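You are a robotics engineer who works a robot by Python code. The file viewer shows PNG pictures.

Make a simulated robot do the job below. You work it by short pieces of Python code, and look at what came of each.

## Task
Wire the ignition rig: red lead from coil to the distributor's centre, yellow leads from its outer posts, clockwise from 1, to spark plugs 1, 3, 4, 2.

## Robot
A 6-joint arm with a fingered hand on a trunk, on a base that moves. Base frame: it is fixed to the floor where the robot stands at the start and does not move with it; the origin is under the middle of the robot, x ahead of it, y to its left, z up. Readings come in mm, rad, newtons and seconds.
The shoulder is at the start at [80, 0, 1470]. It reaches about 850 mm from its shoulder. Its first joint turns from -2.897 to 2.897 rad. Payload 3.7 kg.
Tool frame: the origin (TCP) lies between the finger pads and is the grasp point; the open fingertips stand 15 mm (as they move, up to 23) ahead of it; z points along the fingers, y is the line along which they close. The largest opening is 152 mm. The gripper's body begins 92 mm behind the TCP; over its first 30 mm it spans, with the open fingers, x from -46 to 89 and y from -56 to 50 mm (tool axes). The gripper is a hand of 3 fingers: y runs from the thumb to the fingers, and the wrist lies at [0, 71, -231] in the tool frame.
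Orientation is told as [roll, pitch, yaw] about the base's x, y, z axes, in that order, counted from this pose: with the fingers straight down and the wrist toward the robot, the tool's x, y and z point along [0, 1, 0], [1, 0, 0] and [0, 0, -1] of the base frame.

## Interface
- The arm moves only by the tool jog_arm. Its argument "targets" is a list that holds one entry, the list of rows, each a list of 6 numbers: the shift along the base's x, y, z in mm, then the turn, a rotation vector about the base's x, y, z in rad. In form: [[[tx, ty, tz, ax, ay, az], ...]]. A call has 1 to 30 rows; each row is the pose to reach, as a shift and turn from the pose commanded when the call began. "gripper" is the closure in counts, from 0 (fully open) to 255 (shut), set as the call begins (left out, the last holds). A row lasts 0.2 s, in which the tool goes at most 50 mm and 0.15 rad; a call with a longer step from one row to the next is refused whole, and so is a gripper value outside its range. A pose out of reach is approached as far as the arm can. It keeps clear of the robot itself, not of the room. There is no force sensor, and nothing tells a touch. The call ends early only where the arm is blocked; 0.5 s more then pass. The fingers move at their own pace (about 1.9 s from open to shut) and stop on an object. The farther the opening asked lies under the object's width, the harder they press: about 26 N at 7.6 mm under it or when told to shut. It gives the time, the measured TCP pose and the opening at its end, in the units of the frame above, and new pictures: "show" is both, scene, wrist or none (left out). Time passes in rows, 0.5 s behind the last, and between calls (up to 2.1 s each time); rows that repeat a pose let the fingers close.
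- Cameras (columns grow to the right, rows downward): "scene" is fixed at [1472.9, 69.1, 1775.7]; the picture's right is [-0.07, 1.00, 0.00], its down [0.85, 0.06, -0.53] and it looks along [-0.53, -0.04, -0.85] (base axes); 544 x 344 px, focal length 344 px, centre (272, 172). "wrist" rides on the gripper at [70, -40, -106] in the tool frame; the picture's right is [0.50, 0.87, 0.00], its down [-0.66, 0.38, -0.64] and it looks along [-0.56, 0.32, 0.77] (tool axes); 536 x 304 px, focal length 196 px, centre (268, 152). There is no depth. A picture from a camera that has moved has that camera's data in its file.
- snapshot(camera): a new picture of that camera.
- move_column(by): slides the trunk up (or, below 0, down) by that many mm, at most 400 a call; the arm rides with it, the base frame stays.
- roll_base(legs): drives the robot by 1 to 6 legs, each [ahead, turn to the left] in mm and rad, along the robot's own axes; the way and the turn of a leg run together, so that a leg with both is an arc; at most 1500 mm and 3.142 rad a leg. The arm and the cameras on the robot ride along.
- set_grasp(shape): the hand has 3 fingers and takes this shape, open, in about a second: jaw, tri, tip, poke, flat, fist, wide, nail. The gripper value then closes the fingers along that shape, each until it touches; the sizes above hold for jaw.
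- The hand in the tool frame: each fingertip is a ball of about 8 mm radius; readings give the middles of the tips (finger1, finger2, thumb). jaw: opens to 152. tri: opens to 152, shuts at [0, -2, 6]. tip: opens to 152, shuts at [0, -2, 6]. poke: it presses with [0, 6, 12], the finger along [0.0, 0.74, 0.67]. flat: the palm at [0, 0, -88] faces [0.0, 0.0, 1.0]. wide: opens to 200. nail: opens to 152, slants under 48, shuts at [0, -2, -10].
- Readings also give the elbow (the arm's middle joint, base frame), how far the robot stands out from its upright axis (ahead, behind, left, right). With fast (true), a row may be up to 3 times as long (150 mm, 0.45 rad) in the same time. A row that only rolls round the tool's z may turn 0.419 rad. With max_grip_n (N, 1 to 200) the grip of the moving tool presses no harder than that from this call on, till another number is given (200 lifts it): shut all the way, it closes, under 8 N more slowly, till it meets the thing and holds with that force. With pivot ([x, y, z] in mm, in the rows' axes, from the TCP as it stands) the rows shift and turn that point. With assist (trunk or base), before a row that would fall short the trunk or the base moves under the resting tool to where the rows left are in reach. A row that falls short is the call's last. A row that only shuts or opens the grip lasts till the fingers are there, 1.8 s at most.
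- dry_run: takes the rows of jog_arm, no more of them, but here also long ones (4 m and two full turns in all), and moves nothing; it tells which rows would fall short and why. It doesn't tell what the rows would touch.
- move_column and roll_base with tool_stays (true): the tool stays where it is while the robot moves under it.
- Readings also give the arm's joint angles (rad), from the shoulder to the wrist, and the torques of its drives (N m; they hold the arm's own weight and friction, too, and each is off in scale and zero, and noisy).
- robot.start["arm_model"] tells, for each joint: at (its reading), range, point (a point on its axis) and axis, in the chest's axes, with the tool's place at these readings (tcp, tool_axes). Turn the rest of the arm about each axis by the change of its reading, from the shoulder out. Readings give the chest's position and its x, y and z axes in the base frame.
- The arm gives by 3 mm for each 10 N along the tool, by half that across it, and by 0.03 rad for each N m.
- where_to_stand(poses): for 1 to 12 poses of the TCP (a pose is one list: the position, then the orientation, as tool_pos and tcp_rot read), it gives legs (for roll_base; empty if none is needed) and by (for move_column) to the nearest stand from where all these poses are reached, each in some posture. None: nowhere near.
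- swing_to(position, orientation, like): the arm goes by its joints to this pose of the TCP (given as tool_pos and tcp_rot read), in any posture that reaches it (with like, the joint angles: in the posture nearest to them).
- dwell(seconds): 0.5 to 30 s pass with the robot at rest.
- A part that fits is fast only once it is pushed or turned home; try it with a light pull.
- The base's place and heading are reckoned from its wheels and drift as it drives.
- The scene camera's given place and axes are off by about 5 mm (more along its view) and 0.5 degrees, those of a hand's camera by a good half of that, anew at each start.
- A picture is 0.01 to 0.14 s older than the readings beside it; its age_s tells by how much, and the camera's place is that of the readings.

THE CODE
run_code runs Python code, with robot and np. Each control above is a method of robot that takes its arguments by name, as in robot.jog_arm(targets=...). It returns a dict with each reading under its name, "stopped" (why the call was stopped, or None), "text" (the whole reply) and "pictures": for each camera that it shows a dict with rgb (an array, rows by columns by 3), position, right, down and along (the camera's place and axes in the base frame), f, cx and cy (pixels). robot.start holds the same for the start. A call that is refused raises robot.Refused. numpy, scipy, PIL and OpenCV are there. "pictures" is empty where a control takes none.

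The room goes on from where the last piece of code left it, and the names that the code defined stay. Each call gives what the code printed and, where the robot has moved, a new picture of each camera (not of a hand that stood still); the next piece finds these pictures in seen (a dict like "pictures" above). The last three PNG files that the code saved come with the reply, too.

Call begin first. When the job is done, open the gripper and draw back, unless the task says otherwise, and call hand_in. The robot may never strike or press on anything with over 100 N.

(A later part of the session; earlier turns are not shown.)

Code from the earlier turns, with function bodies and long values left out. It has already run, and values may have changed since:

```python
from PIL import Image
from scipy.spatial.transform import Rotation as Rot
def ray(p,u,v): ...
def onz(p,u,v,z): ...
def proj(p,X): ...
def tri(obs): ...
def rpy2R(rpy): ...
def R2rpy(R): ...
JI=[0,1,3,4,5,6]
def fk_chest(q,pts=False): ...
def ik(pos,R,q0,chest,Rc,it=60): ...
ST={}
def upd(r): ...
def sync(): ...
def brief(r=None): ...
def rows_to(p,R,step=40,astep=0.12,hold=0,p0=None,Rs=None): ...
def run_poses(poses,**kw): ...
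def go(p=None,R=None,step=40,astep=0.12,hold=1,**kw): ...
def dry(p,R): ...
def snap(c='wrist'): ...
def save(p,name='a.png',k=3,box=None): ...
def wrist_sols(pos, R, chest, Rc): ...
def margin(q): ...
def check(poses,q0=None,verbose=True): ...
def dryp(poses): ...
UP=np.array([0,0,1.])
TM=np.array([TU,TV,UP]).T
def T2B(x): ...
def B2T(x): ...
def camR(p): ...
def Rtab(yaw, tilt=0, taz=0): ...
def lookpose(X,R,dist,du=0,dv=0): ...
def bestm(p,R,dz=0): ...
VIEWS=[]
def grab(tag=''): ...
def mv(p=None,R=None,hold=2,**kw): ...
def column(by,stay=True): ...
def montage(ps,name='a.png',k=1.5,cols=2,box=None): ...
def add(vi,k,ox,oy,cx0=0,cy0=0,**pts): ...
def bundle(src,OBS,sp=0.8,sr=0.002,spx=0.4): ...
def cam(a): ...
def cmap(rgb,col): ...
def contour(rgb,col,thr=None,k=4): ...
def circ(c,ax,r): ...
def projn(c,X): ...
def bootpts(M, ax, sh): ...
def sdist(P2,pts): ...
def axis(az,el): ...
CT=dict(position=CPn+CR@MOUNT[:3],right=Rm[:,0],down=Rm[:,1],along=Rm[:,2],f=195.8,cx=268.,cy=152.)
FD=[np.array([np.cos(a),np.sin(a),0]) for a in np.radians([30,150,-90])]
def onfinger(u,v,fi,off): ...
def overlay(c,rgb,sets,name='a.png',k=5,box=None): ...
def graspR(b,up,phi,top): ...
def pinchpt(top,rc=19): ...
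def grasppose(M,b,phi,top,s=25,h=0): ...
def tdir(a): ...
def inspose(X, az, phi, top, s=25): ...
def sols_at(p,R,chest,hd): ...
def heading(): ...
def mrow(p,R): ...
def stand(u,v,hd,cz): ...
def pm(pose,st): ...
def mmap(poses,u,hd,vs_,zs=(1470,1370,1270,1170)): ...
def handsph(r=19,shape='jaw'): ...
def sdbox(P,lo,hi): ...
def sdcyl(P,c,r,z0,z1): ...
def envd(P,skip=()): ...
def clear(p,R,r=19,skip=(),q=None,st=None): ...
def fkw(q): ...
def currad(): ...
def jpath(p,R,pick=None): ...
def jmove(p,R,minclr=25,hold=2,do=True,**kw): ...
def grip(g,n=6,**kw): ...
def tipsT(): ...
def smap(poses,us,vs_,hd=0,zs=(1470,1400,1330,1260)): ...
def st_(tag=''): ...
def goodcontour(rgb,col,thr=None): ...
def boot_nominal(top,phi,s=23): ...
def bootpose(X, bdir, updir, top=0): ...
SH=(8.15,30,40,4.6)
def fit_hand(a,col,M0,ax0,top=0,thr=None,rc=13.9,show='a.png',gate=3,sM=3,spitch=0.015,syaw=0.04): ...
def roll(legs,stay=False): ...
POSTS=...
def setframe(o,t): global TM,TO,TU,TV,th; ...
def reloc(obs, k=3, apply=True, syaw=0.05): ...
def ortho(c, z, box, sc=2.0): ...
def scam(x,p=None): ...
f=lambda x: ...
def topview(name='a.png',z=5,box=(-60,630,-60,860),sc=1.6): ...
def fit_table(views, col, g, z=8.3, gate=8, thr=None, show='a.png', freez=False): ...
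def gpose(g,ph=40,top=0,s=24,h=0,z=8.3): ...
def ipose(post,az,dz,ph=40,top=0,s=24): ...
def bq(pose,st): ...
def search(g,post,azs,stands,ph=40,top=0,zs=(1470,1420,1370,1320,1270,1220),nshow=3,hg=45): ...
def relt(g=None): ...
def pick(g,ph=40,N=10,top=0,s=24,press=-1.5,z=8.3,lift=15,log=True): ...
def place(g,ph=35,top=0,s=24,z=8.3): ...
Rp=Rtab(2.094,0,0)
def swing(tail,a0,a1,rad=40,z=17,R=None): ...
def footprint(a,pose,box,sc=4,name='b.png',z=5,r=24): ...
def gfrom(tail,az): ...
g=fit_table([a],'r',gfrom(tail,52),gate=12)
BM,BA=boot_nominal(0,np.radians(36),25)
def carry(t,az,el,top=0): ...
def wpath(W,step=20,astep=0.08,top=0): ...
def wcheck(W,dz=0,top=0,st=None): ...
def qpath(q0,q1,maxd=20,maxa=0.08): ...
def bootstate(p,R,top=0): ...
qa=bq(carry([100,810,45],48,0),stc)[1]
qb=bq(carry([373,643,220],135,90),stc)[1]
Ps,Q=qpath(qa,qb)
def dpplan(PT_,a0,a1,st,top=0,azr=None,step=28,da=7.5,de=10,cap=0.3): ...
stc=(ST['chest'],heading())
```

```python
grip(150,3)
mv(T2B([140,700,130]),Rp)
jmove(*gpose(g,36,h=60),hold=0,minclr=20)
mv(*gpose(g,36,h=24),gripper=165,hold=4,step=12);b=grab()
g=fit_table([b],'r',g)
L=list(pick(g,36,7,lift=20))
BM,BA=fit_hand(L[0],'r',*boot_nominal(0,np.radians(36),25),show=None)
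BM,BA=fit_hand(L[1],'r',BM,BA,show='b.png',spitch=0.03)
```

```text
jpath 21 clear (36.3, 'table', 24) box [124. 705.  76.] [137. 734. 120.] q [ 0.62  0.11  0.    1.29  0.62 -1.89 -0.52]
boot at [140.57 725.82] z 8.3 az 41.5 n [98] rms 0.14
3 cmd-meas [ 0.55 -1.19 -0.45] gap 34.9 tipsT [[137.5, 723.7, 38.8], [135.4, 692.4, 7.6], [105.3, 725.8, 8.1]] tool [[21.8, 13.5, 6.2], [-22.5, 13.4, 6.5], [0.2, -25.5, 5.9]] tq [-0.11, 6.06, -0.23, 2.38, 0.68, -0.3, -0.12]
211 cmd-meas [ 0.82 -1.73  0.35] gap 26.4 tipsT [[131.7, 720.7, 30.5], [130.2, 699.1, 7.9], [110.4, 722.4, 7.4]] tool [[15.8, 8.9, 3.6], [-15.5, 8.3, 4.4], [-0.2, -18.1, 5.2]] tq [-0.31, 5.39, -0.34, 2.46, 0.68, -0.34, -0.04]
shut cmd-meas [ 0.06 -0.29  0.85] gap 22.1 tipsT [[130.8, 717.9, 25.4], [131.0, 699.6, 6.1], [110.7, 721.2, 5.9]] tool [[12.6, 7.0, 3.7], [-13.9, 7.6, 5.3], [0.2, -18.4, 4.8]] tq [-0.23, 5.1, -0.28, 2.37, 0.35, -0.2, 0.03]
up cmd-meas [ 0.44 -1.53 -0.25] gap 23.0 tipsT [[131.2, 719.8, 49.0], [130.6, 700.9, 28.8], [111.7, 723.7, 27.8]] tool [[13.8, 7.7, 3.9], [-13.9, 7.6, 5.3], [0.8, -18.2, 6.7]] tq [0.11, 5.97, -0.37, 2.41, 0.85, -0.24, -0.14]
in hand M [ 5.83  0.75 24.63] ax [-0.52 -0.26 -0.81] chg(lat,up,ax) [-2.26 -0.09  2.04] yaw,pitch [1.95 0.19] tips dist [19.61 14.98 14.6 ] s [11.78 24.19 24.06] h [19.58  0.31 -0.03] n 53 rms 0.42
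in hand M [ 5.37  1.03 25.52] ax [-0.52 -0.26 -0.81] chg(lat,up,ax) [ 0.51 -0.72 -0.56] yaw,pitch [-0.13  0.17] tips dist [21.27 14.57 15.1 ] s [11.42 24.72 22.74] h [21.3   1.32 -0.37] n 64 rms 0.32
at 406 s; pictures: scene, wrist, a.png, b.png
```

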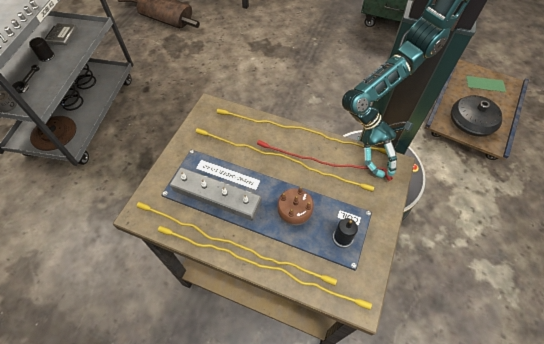

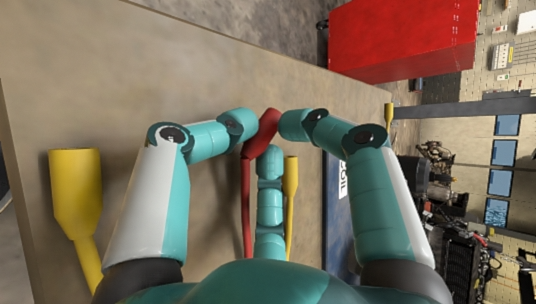

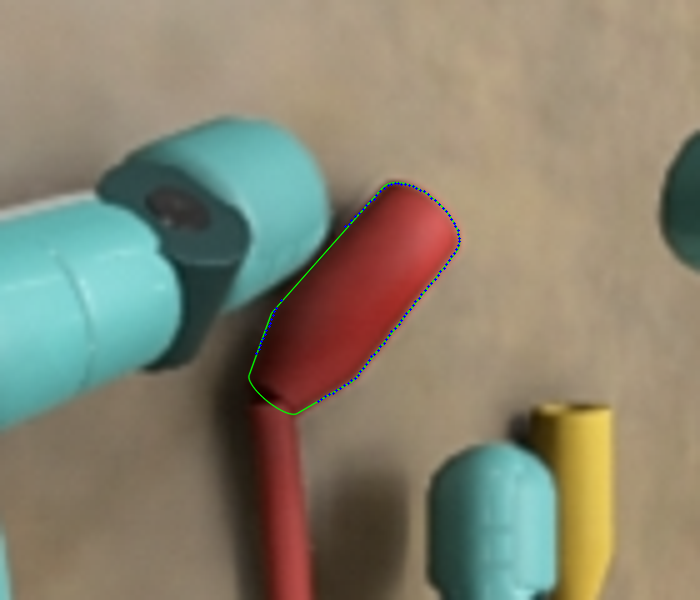

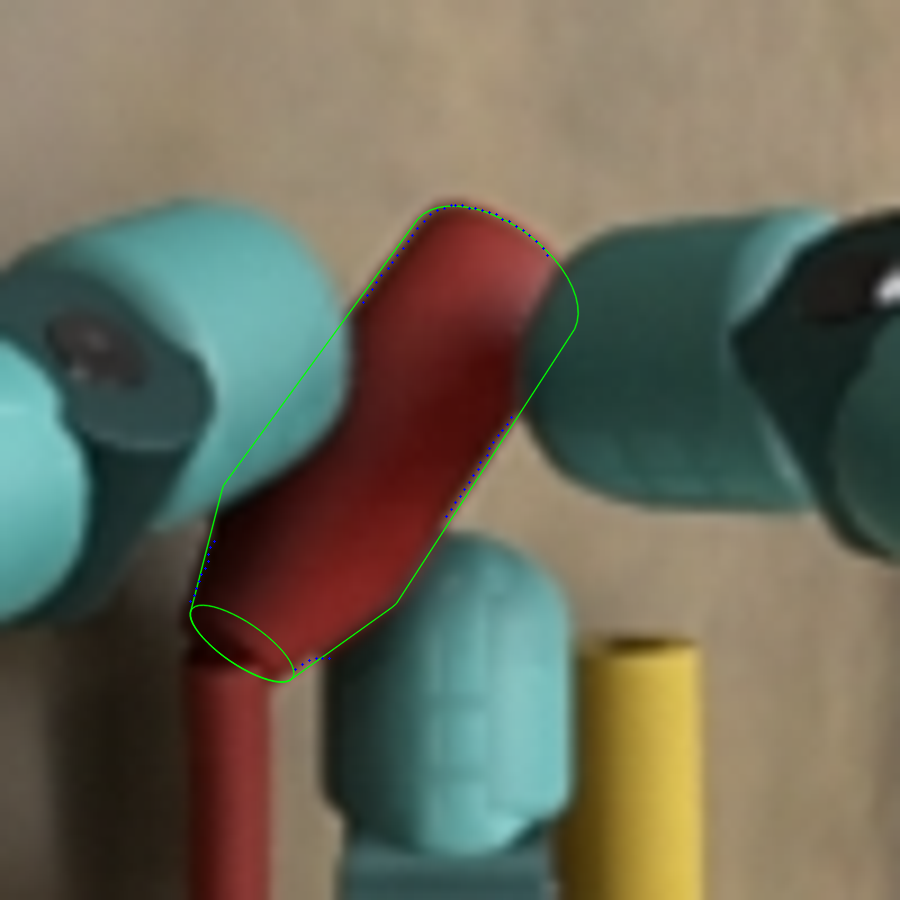

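```python
L=[]
for N in (8,10):
    go(gripper=255,max_grip_n=N,hold=6);print(N,ST['r']['finger_gap'],ST['r']['fingertips']);L.append(grab())
montage(L,'a.png',k=6,cols=2,box=(215,85,325,185))
```

```text
8 21.2 [[12.5, 6.9, 3.5], [-13.9, 7.6, 5.3], [0.8, -18.2, 6.7]]
10 20.8 [[10.9, 6.4, 2.7], [-13.9, 7.6, 5.3], [0.8, -18.2, 6.7]]
at 409 s; pictures: scene, wrist, a.png
```

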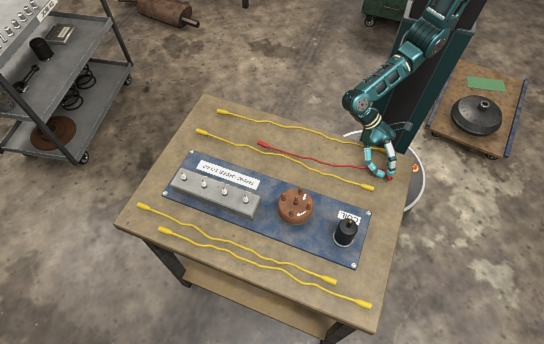

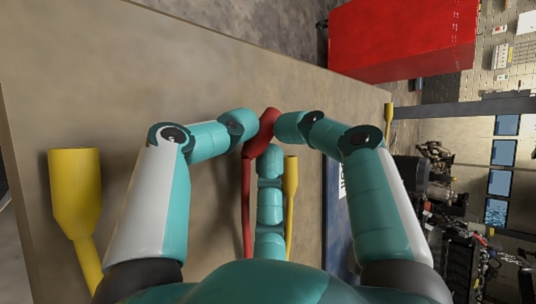

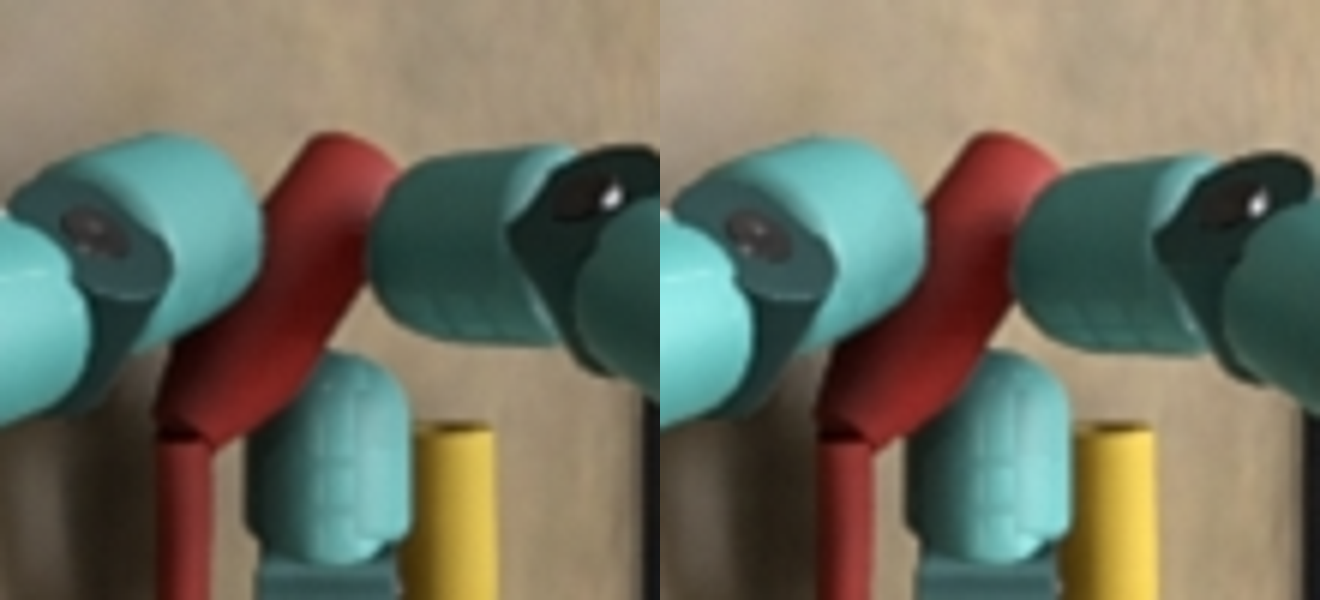

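```python
BM,BA=fit_hand(L[1],'r',BM,BA,show=None,rc=17.5)
Wc=dpplan([[142,724,30],[110,775,35],[150,800,45],[220,795,75],[295,745,130],[373,643,215]],(42,0),(133,90),stc)
Wc[0,:3]=bootstate(ST['cp'],ST['cR'])[:3]
k=9
Ps=wpath(Wc[:k+1],step=14,astep=0.07);check(Ps);run_poses(Ps+[Ps[-1]]);brief();a=grab()
fit_hand(a,'r',BM,BA,show='a.png',spitch=0.15,rc=17.5)
save(snap('scene'),'b.png',5,(230,60,460,260))
```

```text
in hand M [ 5.57  1.14 26.31] ax [-0.52 -0.26 -0.81] chg(lat,up,ax) [ 0.03 -0.28 -0.77] yaw,pitch [ 0.04 -0.01] tips dist [19.7  14.56 15.14] s [15.01 25.5  23.5 ] h [19.67  1.49 -0.13] n 51 rms 0.33
min margin 0.22 az [42.0, 67.0, 74.0, 82.0, 97.0, 112.0, 127.0, 134.0, 142.0, 142.0, 142.0, 142.0, 142.0, 142.0, 134.0, 134.0, 134.0, 134.0, 133.0] el [0.0, 0.0, 0.0, 0.0, 10.0, 20.0, 30.0, 40.0, 50.0, 50.0, 60.0, 70.0, 80.0, 80.0, 80.0, 80.0, 80.0, 90.0, 90.0] clear (21.2, 'table')
ok; min margin 0.21 end [-0.17  0.69  0.    0.76 -0.58 -1.7  -1.25]
pos [1012.9, 420.6, 937.0] rot [0.048, -0.071, 1.126] gap 20.7 q [-0.171, 0.7, 0.0, 0.747, -0.576, -1.7, -1.246] stop None
in hand M [ 5.88  1.52 25.88] ax [-0.56 -0.3  -0.78] chg(lat,up,ax) [0.15 0.63 0.08] yaw,pitch [-0.62 -3.43] tips dist [19.93 14.79 15.05] s [13.75 25.16 23.58] h [19.05  0.88 -0.77] n 48 rms 0.28
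at 418 s; pictures: scene, wrist, a.png, b.png
```

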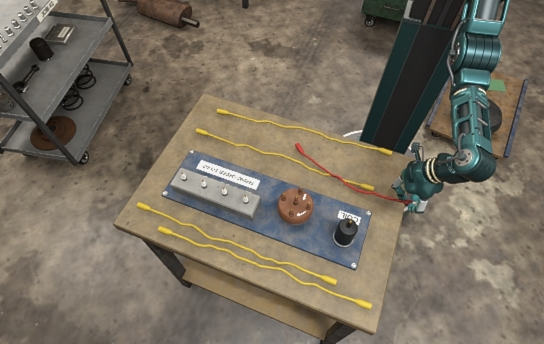

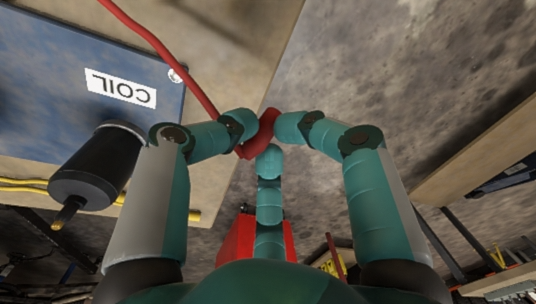

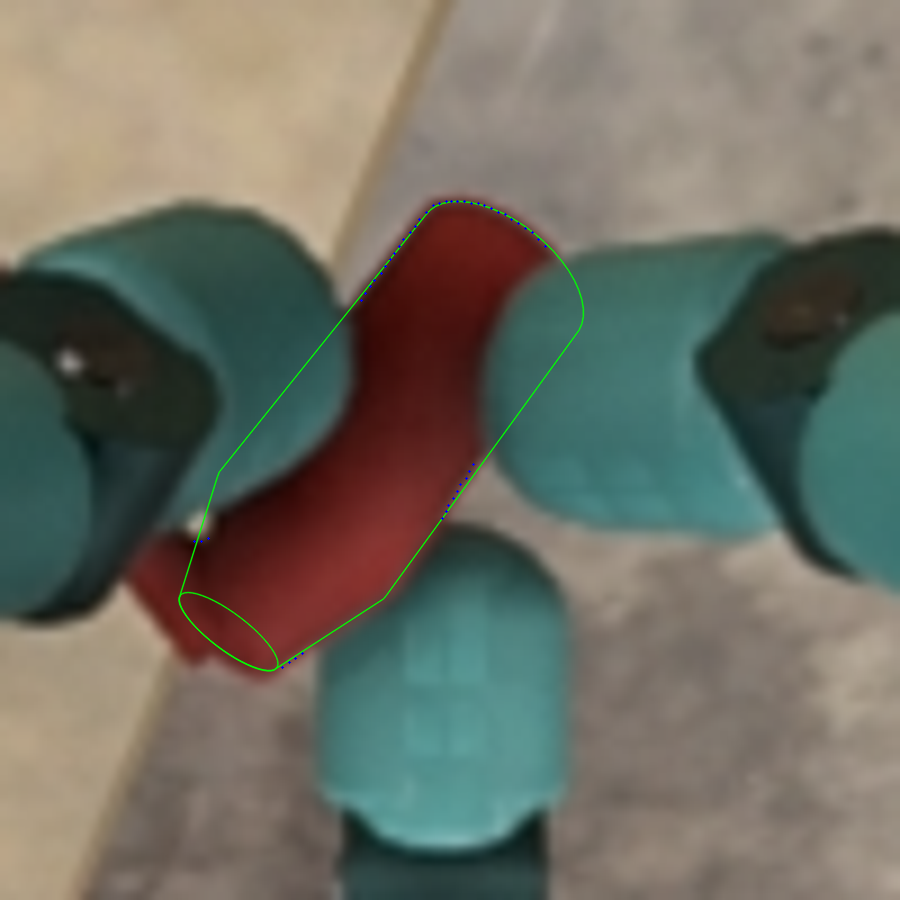

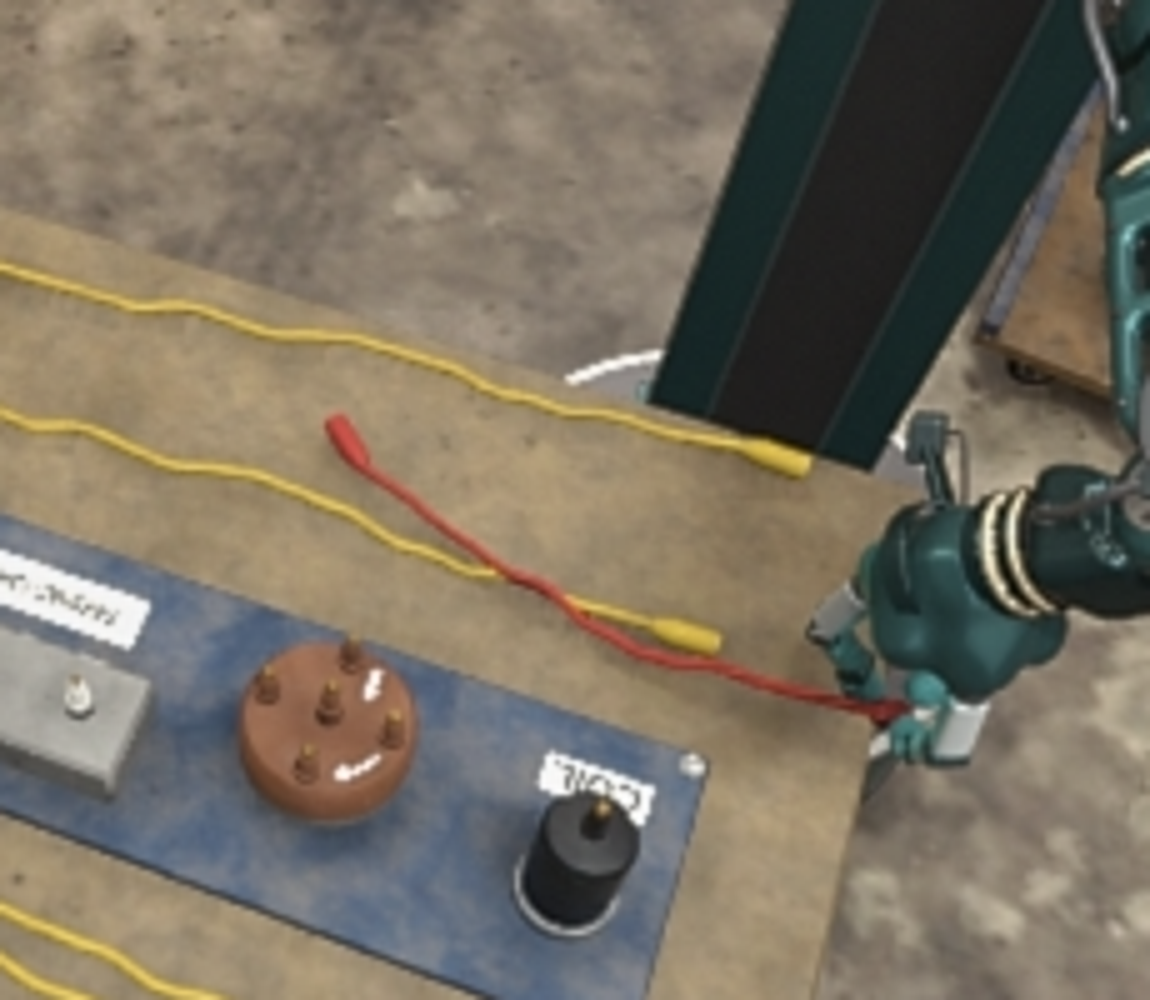

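```python
Ps=wpath(Wc[k:],step=14,astep=0.07);check(Ps);run_poses(Ps+[Ps[-1]])
column(-70,False)
mv(*carry(np.array(POSTS['CO'])+[0,0,15],133,90),step=8,hold=2);brief();a=grab()
def postpts(n):
    c=np.array(POSTS[n]);return [np.vstack([circ(T2B(c),UP,2.6),circ(T2B(c-[0,0,6]),UP,2.6)]),np.vstack([circ(T2B(c-[0,0,6]),UP,5),circ(T2B(c-[0,0,24]),UP,5)])]
def showins(a,n,M,ax,name='a.png',k=8,box=(215,55,355,185)):
    c=cam(a);Rw=camR(c)@camR(CT).T;tw=c['position']-Rw@CT['position']
    sets=[(bootpts(M,ax,SH)@Rw.T+tw,(0,255,0),True),(circ(M,ax,SH[0])@Rw.T+tw,(0,255,0),True),(np.array([M-ax*t for t in range(0,30,3)])@Rw.T+tw,(0,255,0),False)]+[(p,(0,255,255),True) for p in postpts(n)]
    print('mouth-post',B2T(Rw@M+tw)-POSTS[n],'axis',(Rw@ax)@TM)
    return overlay(c,a['rgb'],sets,name,k,box)
M1,A1=fit_hand(a,'r',BM,BA,show=None,spitch=0.15,rc=19)
showins(a,'CO',M1,A1);save(a,'b.png',8,(215,55,355,185))
save(snap('scene'),'c.png',5,(230,60,460,260))
```

```text
ok; min margin 0.29 end [-0.11  0.77  0.    0.83 -1.1  -1.61 -0.96]
pos [1090.9, 263.6, 988.9] rot [-0.569, 0.263, 0.91] gap 20.7 q [-0.112, 0.766, 0.0, 0.831, -1.1, -1.6, -0.96] stop None
in hand M [ 6.29  1.53 24.96] ax [-0.56 -0.3  -0.77] chg(lat,up,ax) [-0.07  1.46  0.61] yaw,pitch [-0.3  -3.94] tips dist [19.2  14.78 14.94] s [13.11 24.75 23.02] h [18.22  0.05 -1.59] n 39 rms 0.21
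mouth-post [-1.16  0.55 16.05] axis [ 0.04 -0.06  1.  ]
at 425 s; pictures: scene, wrist, a.png, b.png, c.png
```

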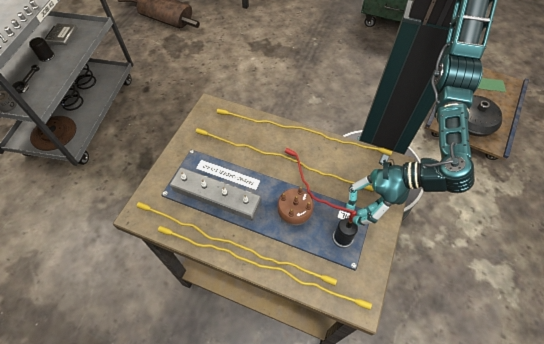

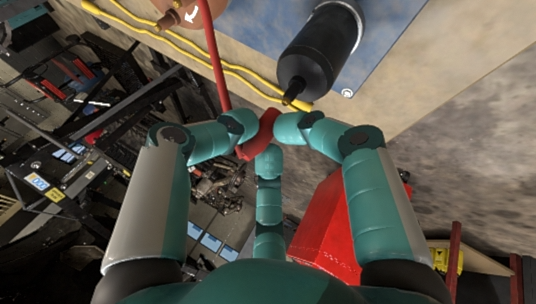

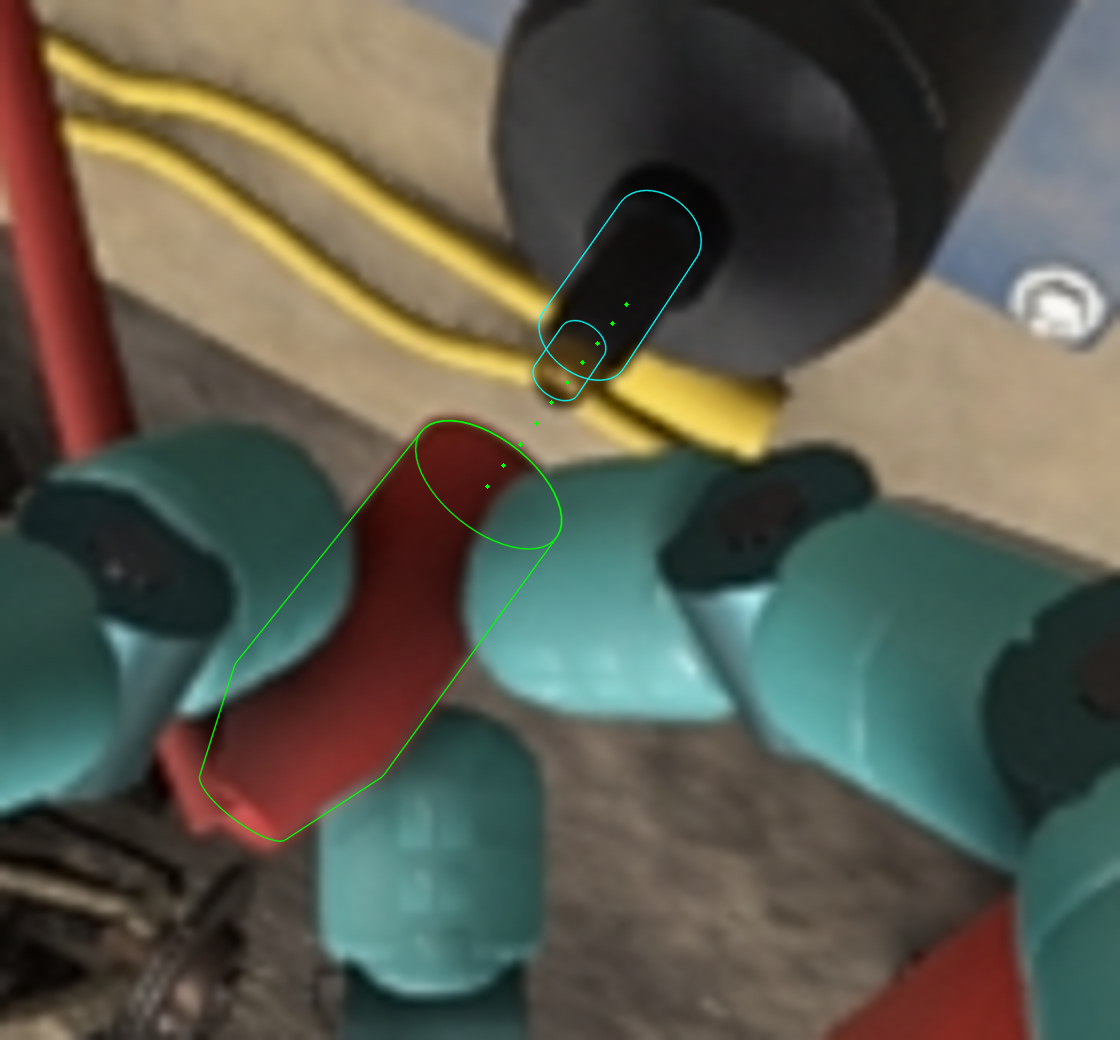

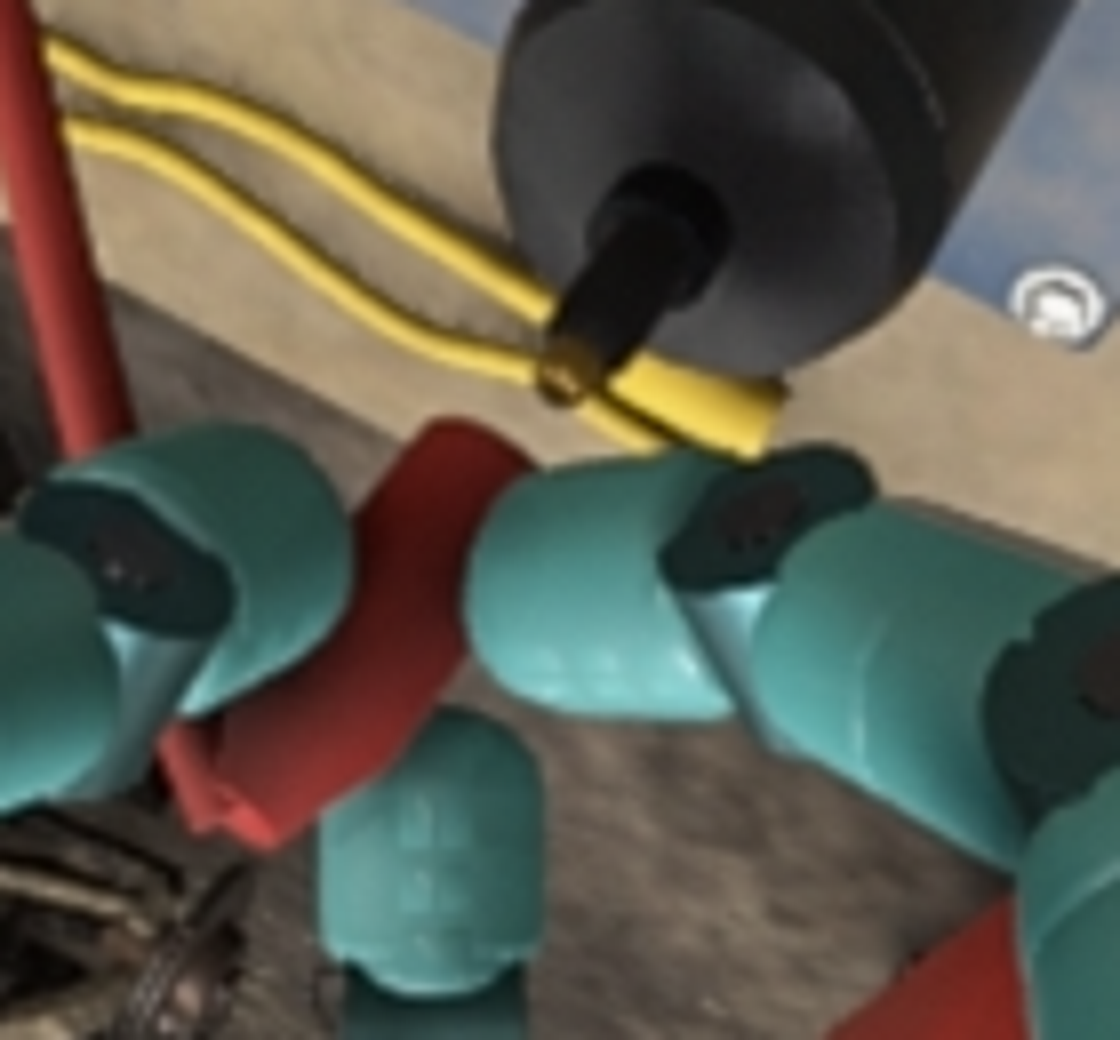

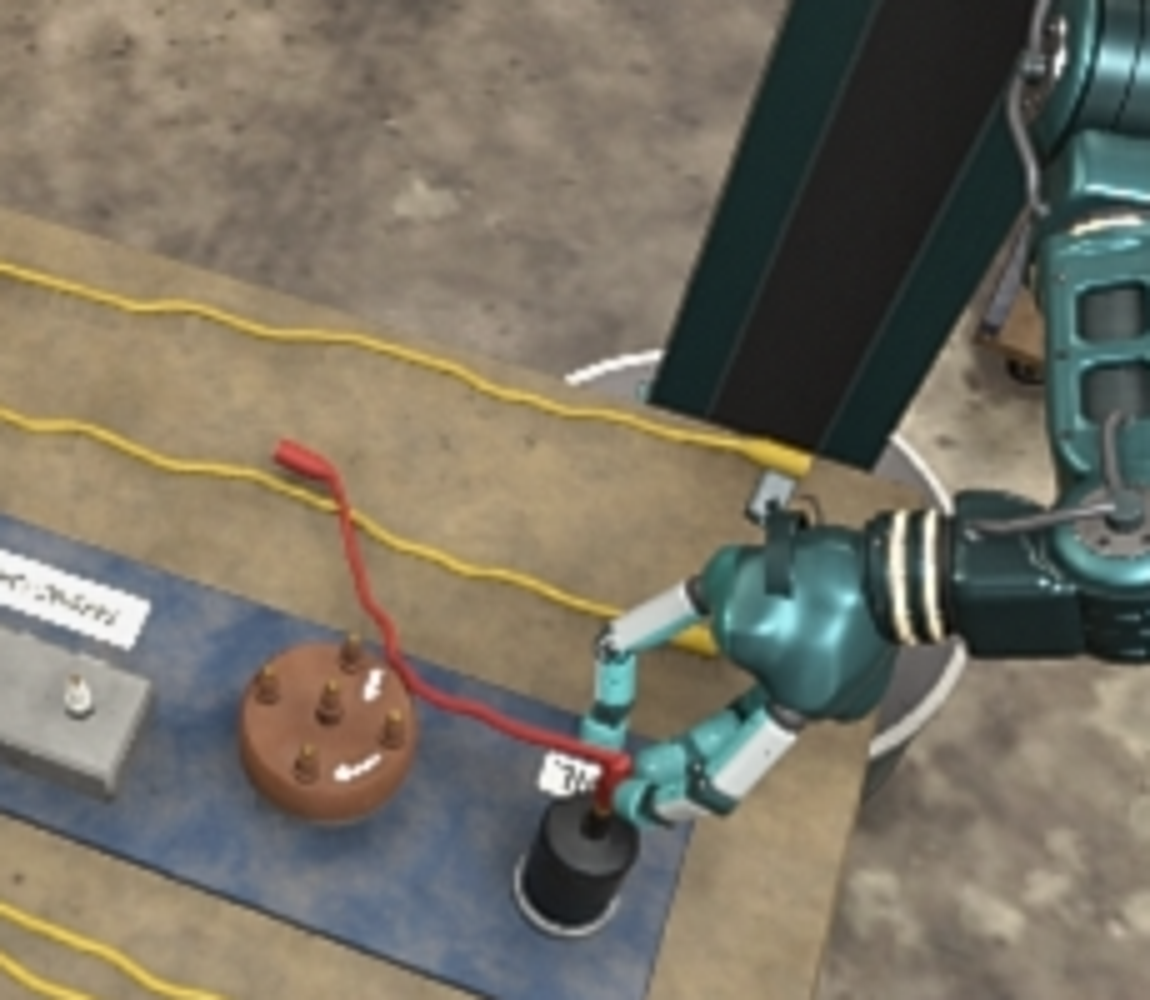

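```python
BM=(BM+2*M1)/3;BA=(BA+2*A1);BA/=np.linalg.norm(BA)
def fz(tq0):
    # external force on the tool from the change in joint torques
    p,R,P,A=fk_chest(ST['q'],True);J=np.cross(A,p-P)/1000
    d=(np.array(ST['r']['joint torques'])-tq0)[JI]
    F=np.linalg.lstsq(J/np.array([.2,.3,.2,.06,.06,.04])[:,None],-d/np.array([.2,.3,.2,.06,.06,.04]),rcond=None)[0]
    return (ST['Rc']@F)@TM
def down(n,az,zs_,off=(0,0),tq0=None,top=0):
    ims=[]
    for z in zs_:
        mv(*carry(np.array(POSTS[n])+[*off,z],az,90,top),step=3,hold=1);a=grab()
        if tq0 is None:tq0=np.array(ST['r']['joint torques'])
        print('z',z,'err',((ST['p']-ST['cp'])@TM).round(1),'F',fz(tq0).round(1),'tips',ST['r']['fingertips'],end=' ')
        ims.append(showins(a,n,BM,BA,None,5,(225,75,335,185)))
    while len(ims)%3:ims.append(ims[0]*0)
    Image.fromarray(np.vstack([np.hstack(ims[i:i+3]) for i in range(0,len(ims),3)])).save('a.png')
    return tq0
tq0=down('CO',133,[4,-3,-9])
```

```text
z 4 err [-1.4  0.5  0.4] F [0. 0. 0.] tips [[10.9, 6.4, 2.7], [-13.9, 7.6, 5.3], [0.8, -18.2, 6.7]] mouth-post [-1.17  0.17  4.03] axis [ 0. -0.  1.]
z -3 err [-1.  -0.7 -0.7] F [0.1 0.  0.5] tips [[10.9, 6.4, 2.7], [-13.9, 7.6, 5.3], [0.8, -18.2, 6.7]] mouth-post [-1.49 -1.35 -3.3 ] axis [ 0. -0.  1.]
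z -9 err [-1.2 -0.4  0.4] F [0.8 0.1 2.9] tips [[9.6, 5.9, 2.7], [-13.9, 7.6, 5.3], [-1.0, -17.5, 5.5]] mouth-post [-1.44 -0.62 -7.9 ] axis [ 0. -0.  1.]
at 428 s; pictures: scene, wrist, a.png
```

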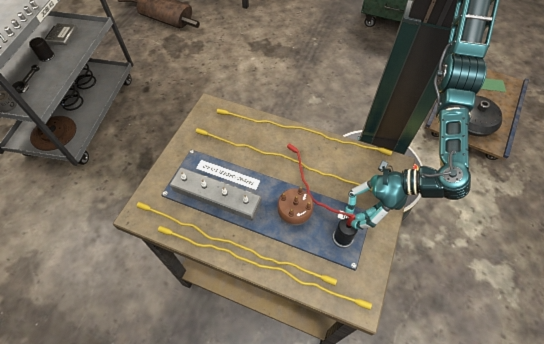

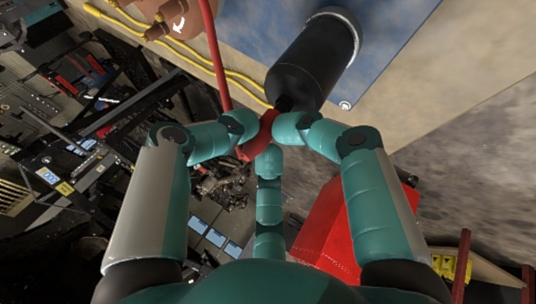

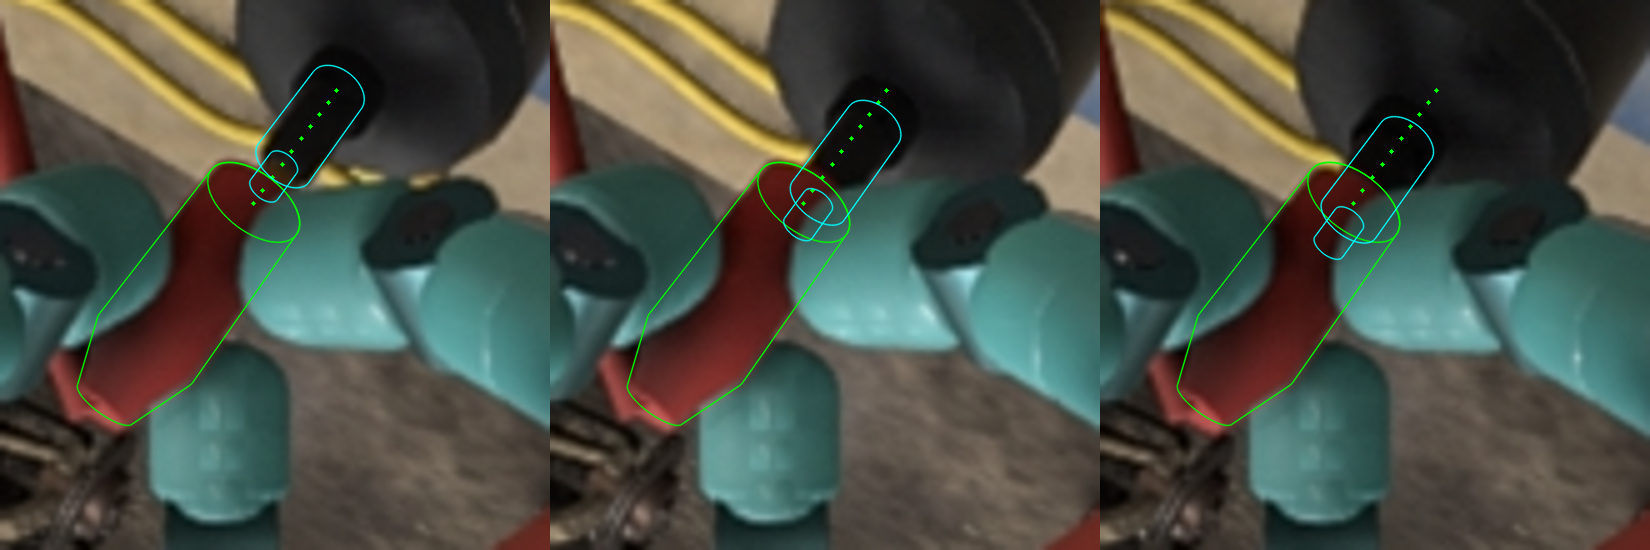

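```python
down('CO',133,[-13,-17,-21],off=(1,0.3),tq0=tq0)
```

```text
z -13 err [-1.4  1.4  0.4] F [-0.9  0.7  4.1] tips [[5.0, 3.5, 1.1], [-12.9, 7.8, 4.9], [0.0, -16.1, 6.6]] mouth-post [ -0.61   0.47 -12.87] axis [0. 0. 1.]
z -17 err [0.  0.9 2.8] F [-0.4  0.3  6. ] tips [[5.0, 3.5, 1.1], [-12.9, 7.8, 4.9], [0.0, -16.1, 6.6]] mouth-post [ -0.41   1.03 -14.26] axis [ 0. -0.  1.]
z -21 err [-1.2  0.6  3.6] F [-2.8  0.7  9.5] tips [[5.0, 3.0, 0.4], [-13.8, 7.1, 5.6], [0.4, -15.5, 5.3]] mouth-post [ -0.52   0.2  -16.09] axis [-0.01  0.01  1.  ]
at 430 s; pictures: scene, wrist, a.png
```

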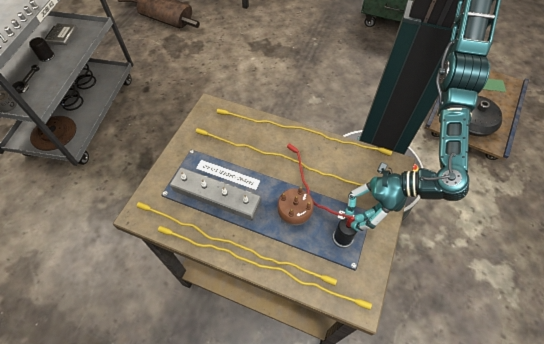

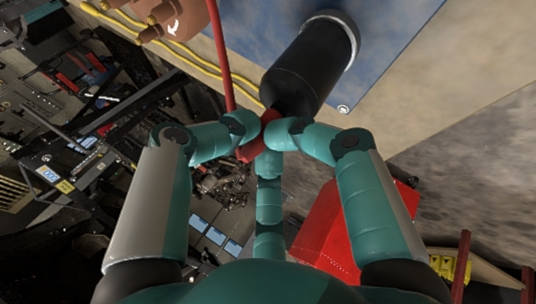

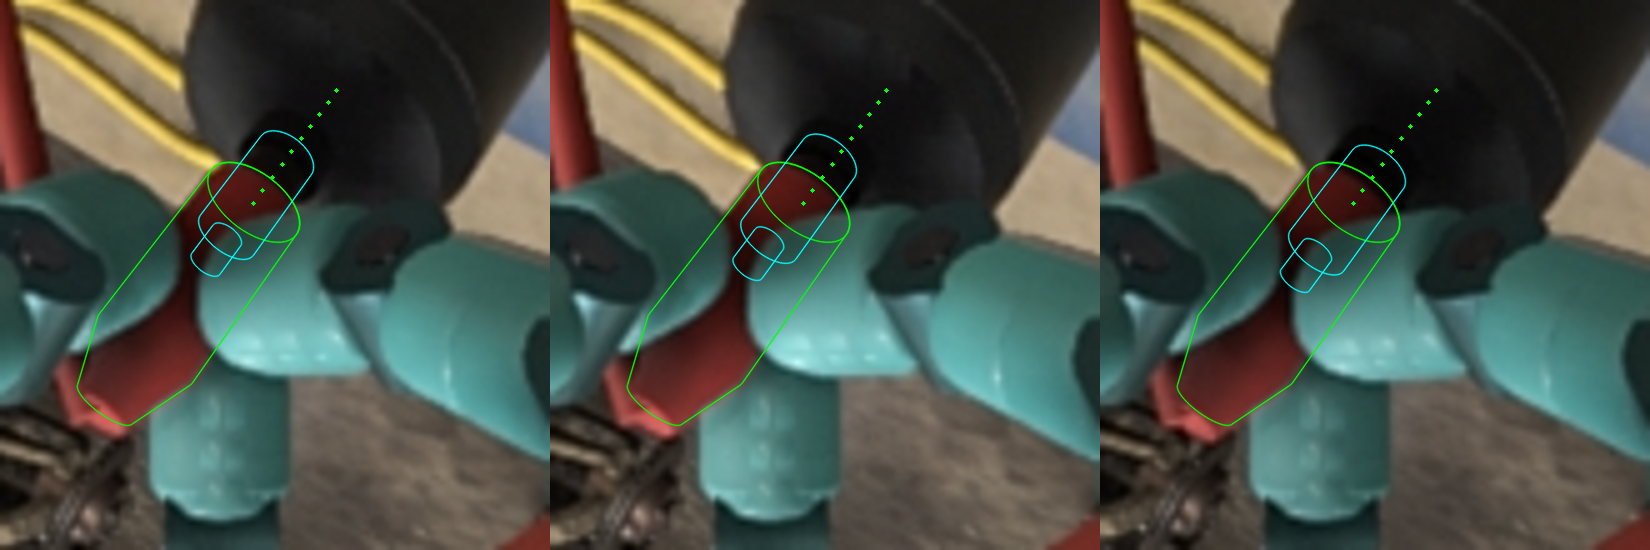

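```python
down('CO',133,[-24,-27,-30],off=(1,0.3),tq0=tq0)
```

```text
z -24 err [-2.1  2.1  3.2] F [-3.9  1.7  7.4] tips [[3.0, 2.2, 0.0], [-11.5, 6.7, 3.9], [0.4, -15.5, 5.3]] mouth-post [ -0.89   1.37 -20.19] axis [-0.    0.01  1.  ]
z -27 err [-1.9  1.4  4.7] F [-3.   1.1  8.8] tips [[3.0, 2.2, 0.0], [-11.5, 6.7, 3.9], [0.4, -15.5, 5.3]] mouth-post [ -1.47   0.55 -21.82] axis [-0.01  0.01  1.  ]
no IK at 0 [1091.7   263.9   943.63]
Traceback (most recent call last):
  File "code71", line 2, in <module>
    down('CO',133,[-24,-27,-30],off=(1,0.3),tq0=tq0)
    ~~~~^^^^^^^^^^^^^^^^^^^^^^^^^^^^^^^^^^^^^^^^^^^^
  File "code69", line 12, in down
    mv(*carry(np.array(POSTS[n])+[*off,z],az,90,top),step=3,hold=1);a=grab()
    ~~^^^^^^^^^^^^^^^^^^^^^^^^^^^^^^^^^^^^^^^^^^^^^^^^^^^^^^^^^^^^^
  File "code12", line 11, in mv
    check(poses);raise Exception('path not ok')
                 ^^^^^^^^^^^^^^^^^^^^^^^^^^^^^^
Exception: path not ok
at 431 s; pictures: scene, wrist
```

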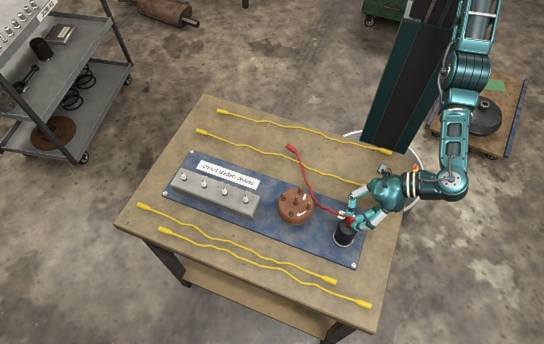

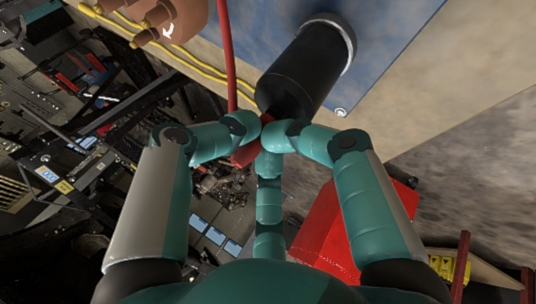

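```python
ims=[showins(a,'CO',BM,BA,None,6,(215,75,325,190)) for a in VIEWS[-3:]]
Image.fromarray(np.hstack(ims)).save('a.png');montage(VIEWS[-3:],'b.png',6,3,(215,75,325,190));brief()
save(snap('scene'),'c.png',12,(310,190,390,255))
```

```text
mouth-post [ -0.52   0.2  -16.09] axis [-0.01  0.01  1.  ]
mouth-post [ -0.89   1.37 -20.19] axis [-0.    0.01  1.  ]
mouth-post [ -1.47   0.55 -21.82] axis [-0.01  0.01  1.  ]
pos [1090.3, 265.8, 951.3] rot [-0.62, 0.292, 0.89] gap 18.1 q [-0.131, 0.845, 0.0, 0.473, -1.152, -1.496, -0.674] stop None
at 431 s; pictures: a.png, b.png, c.png
```

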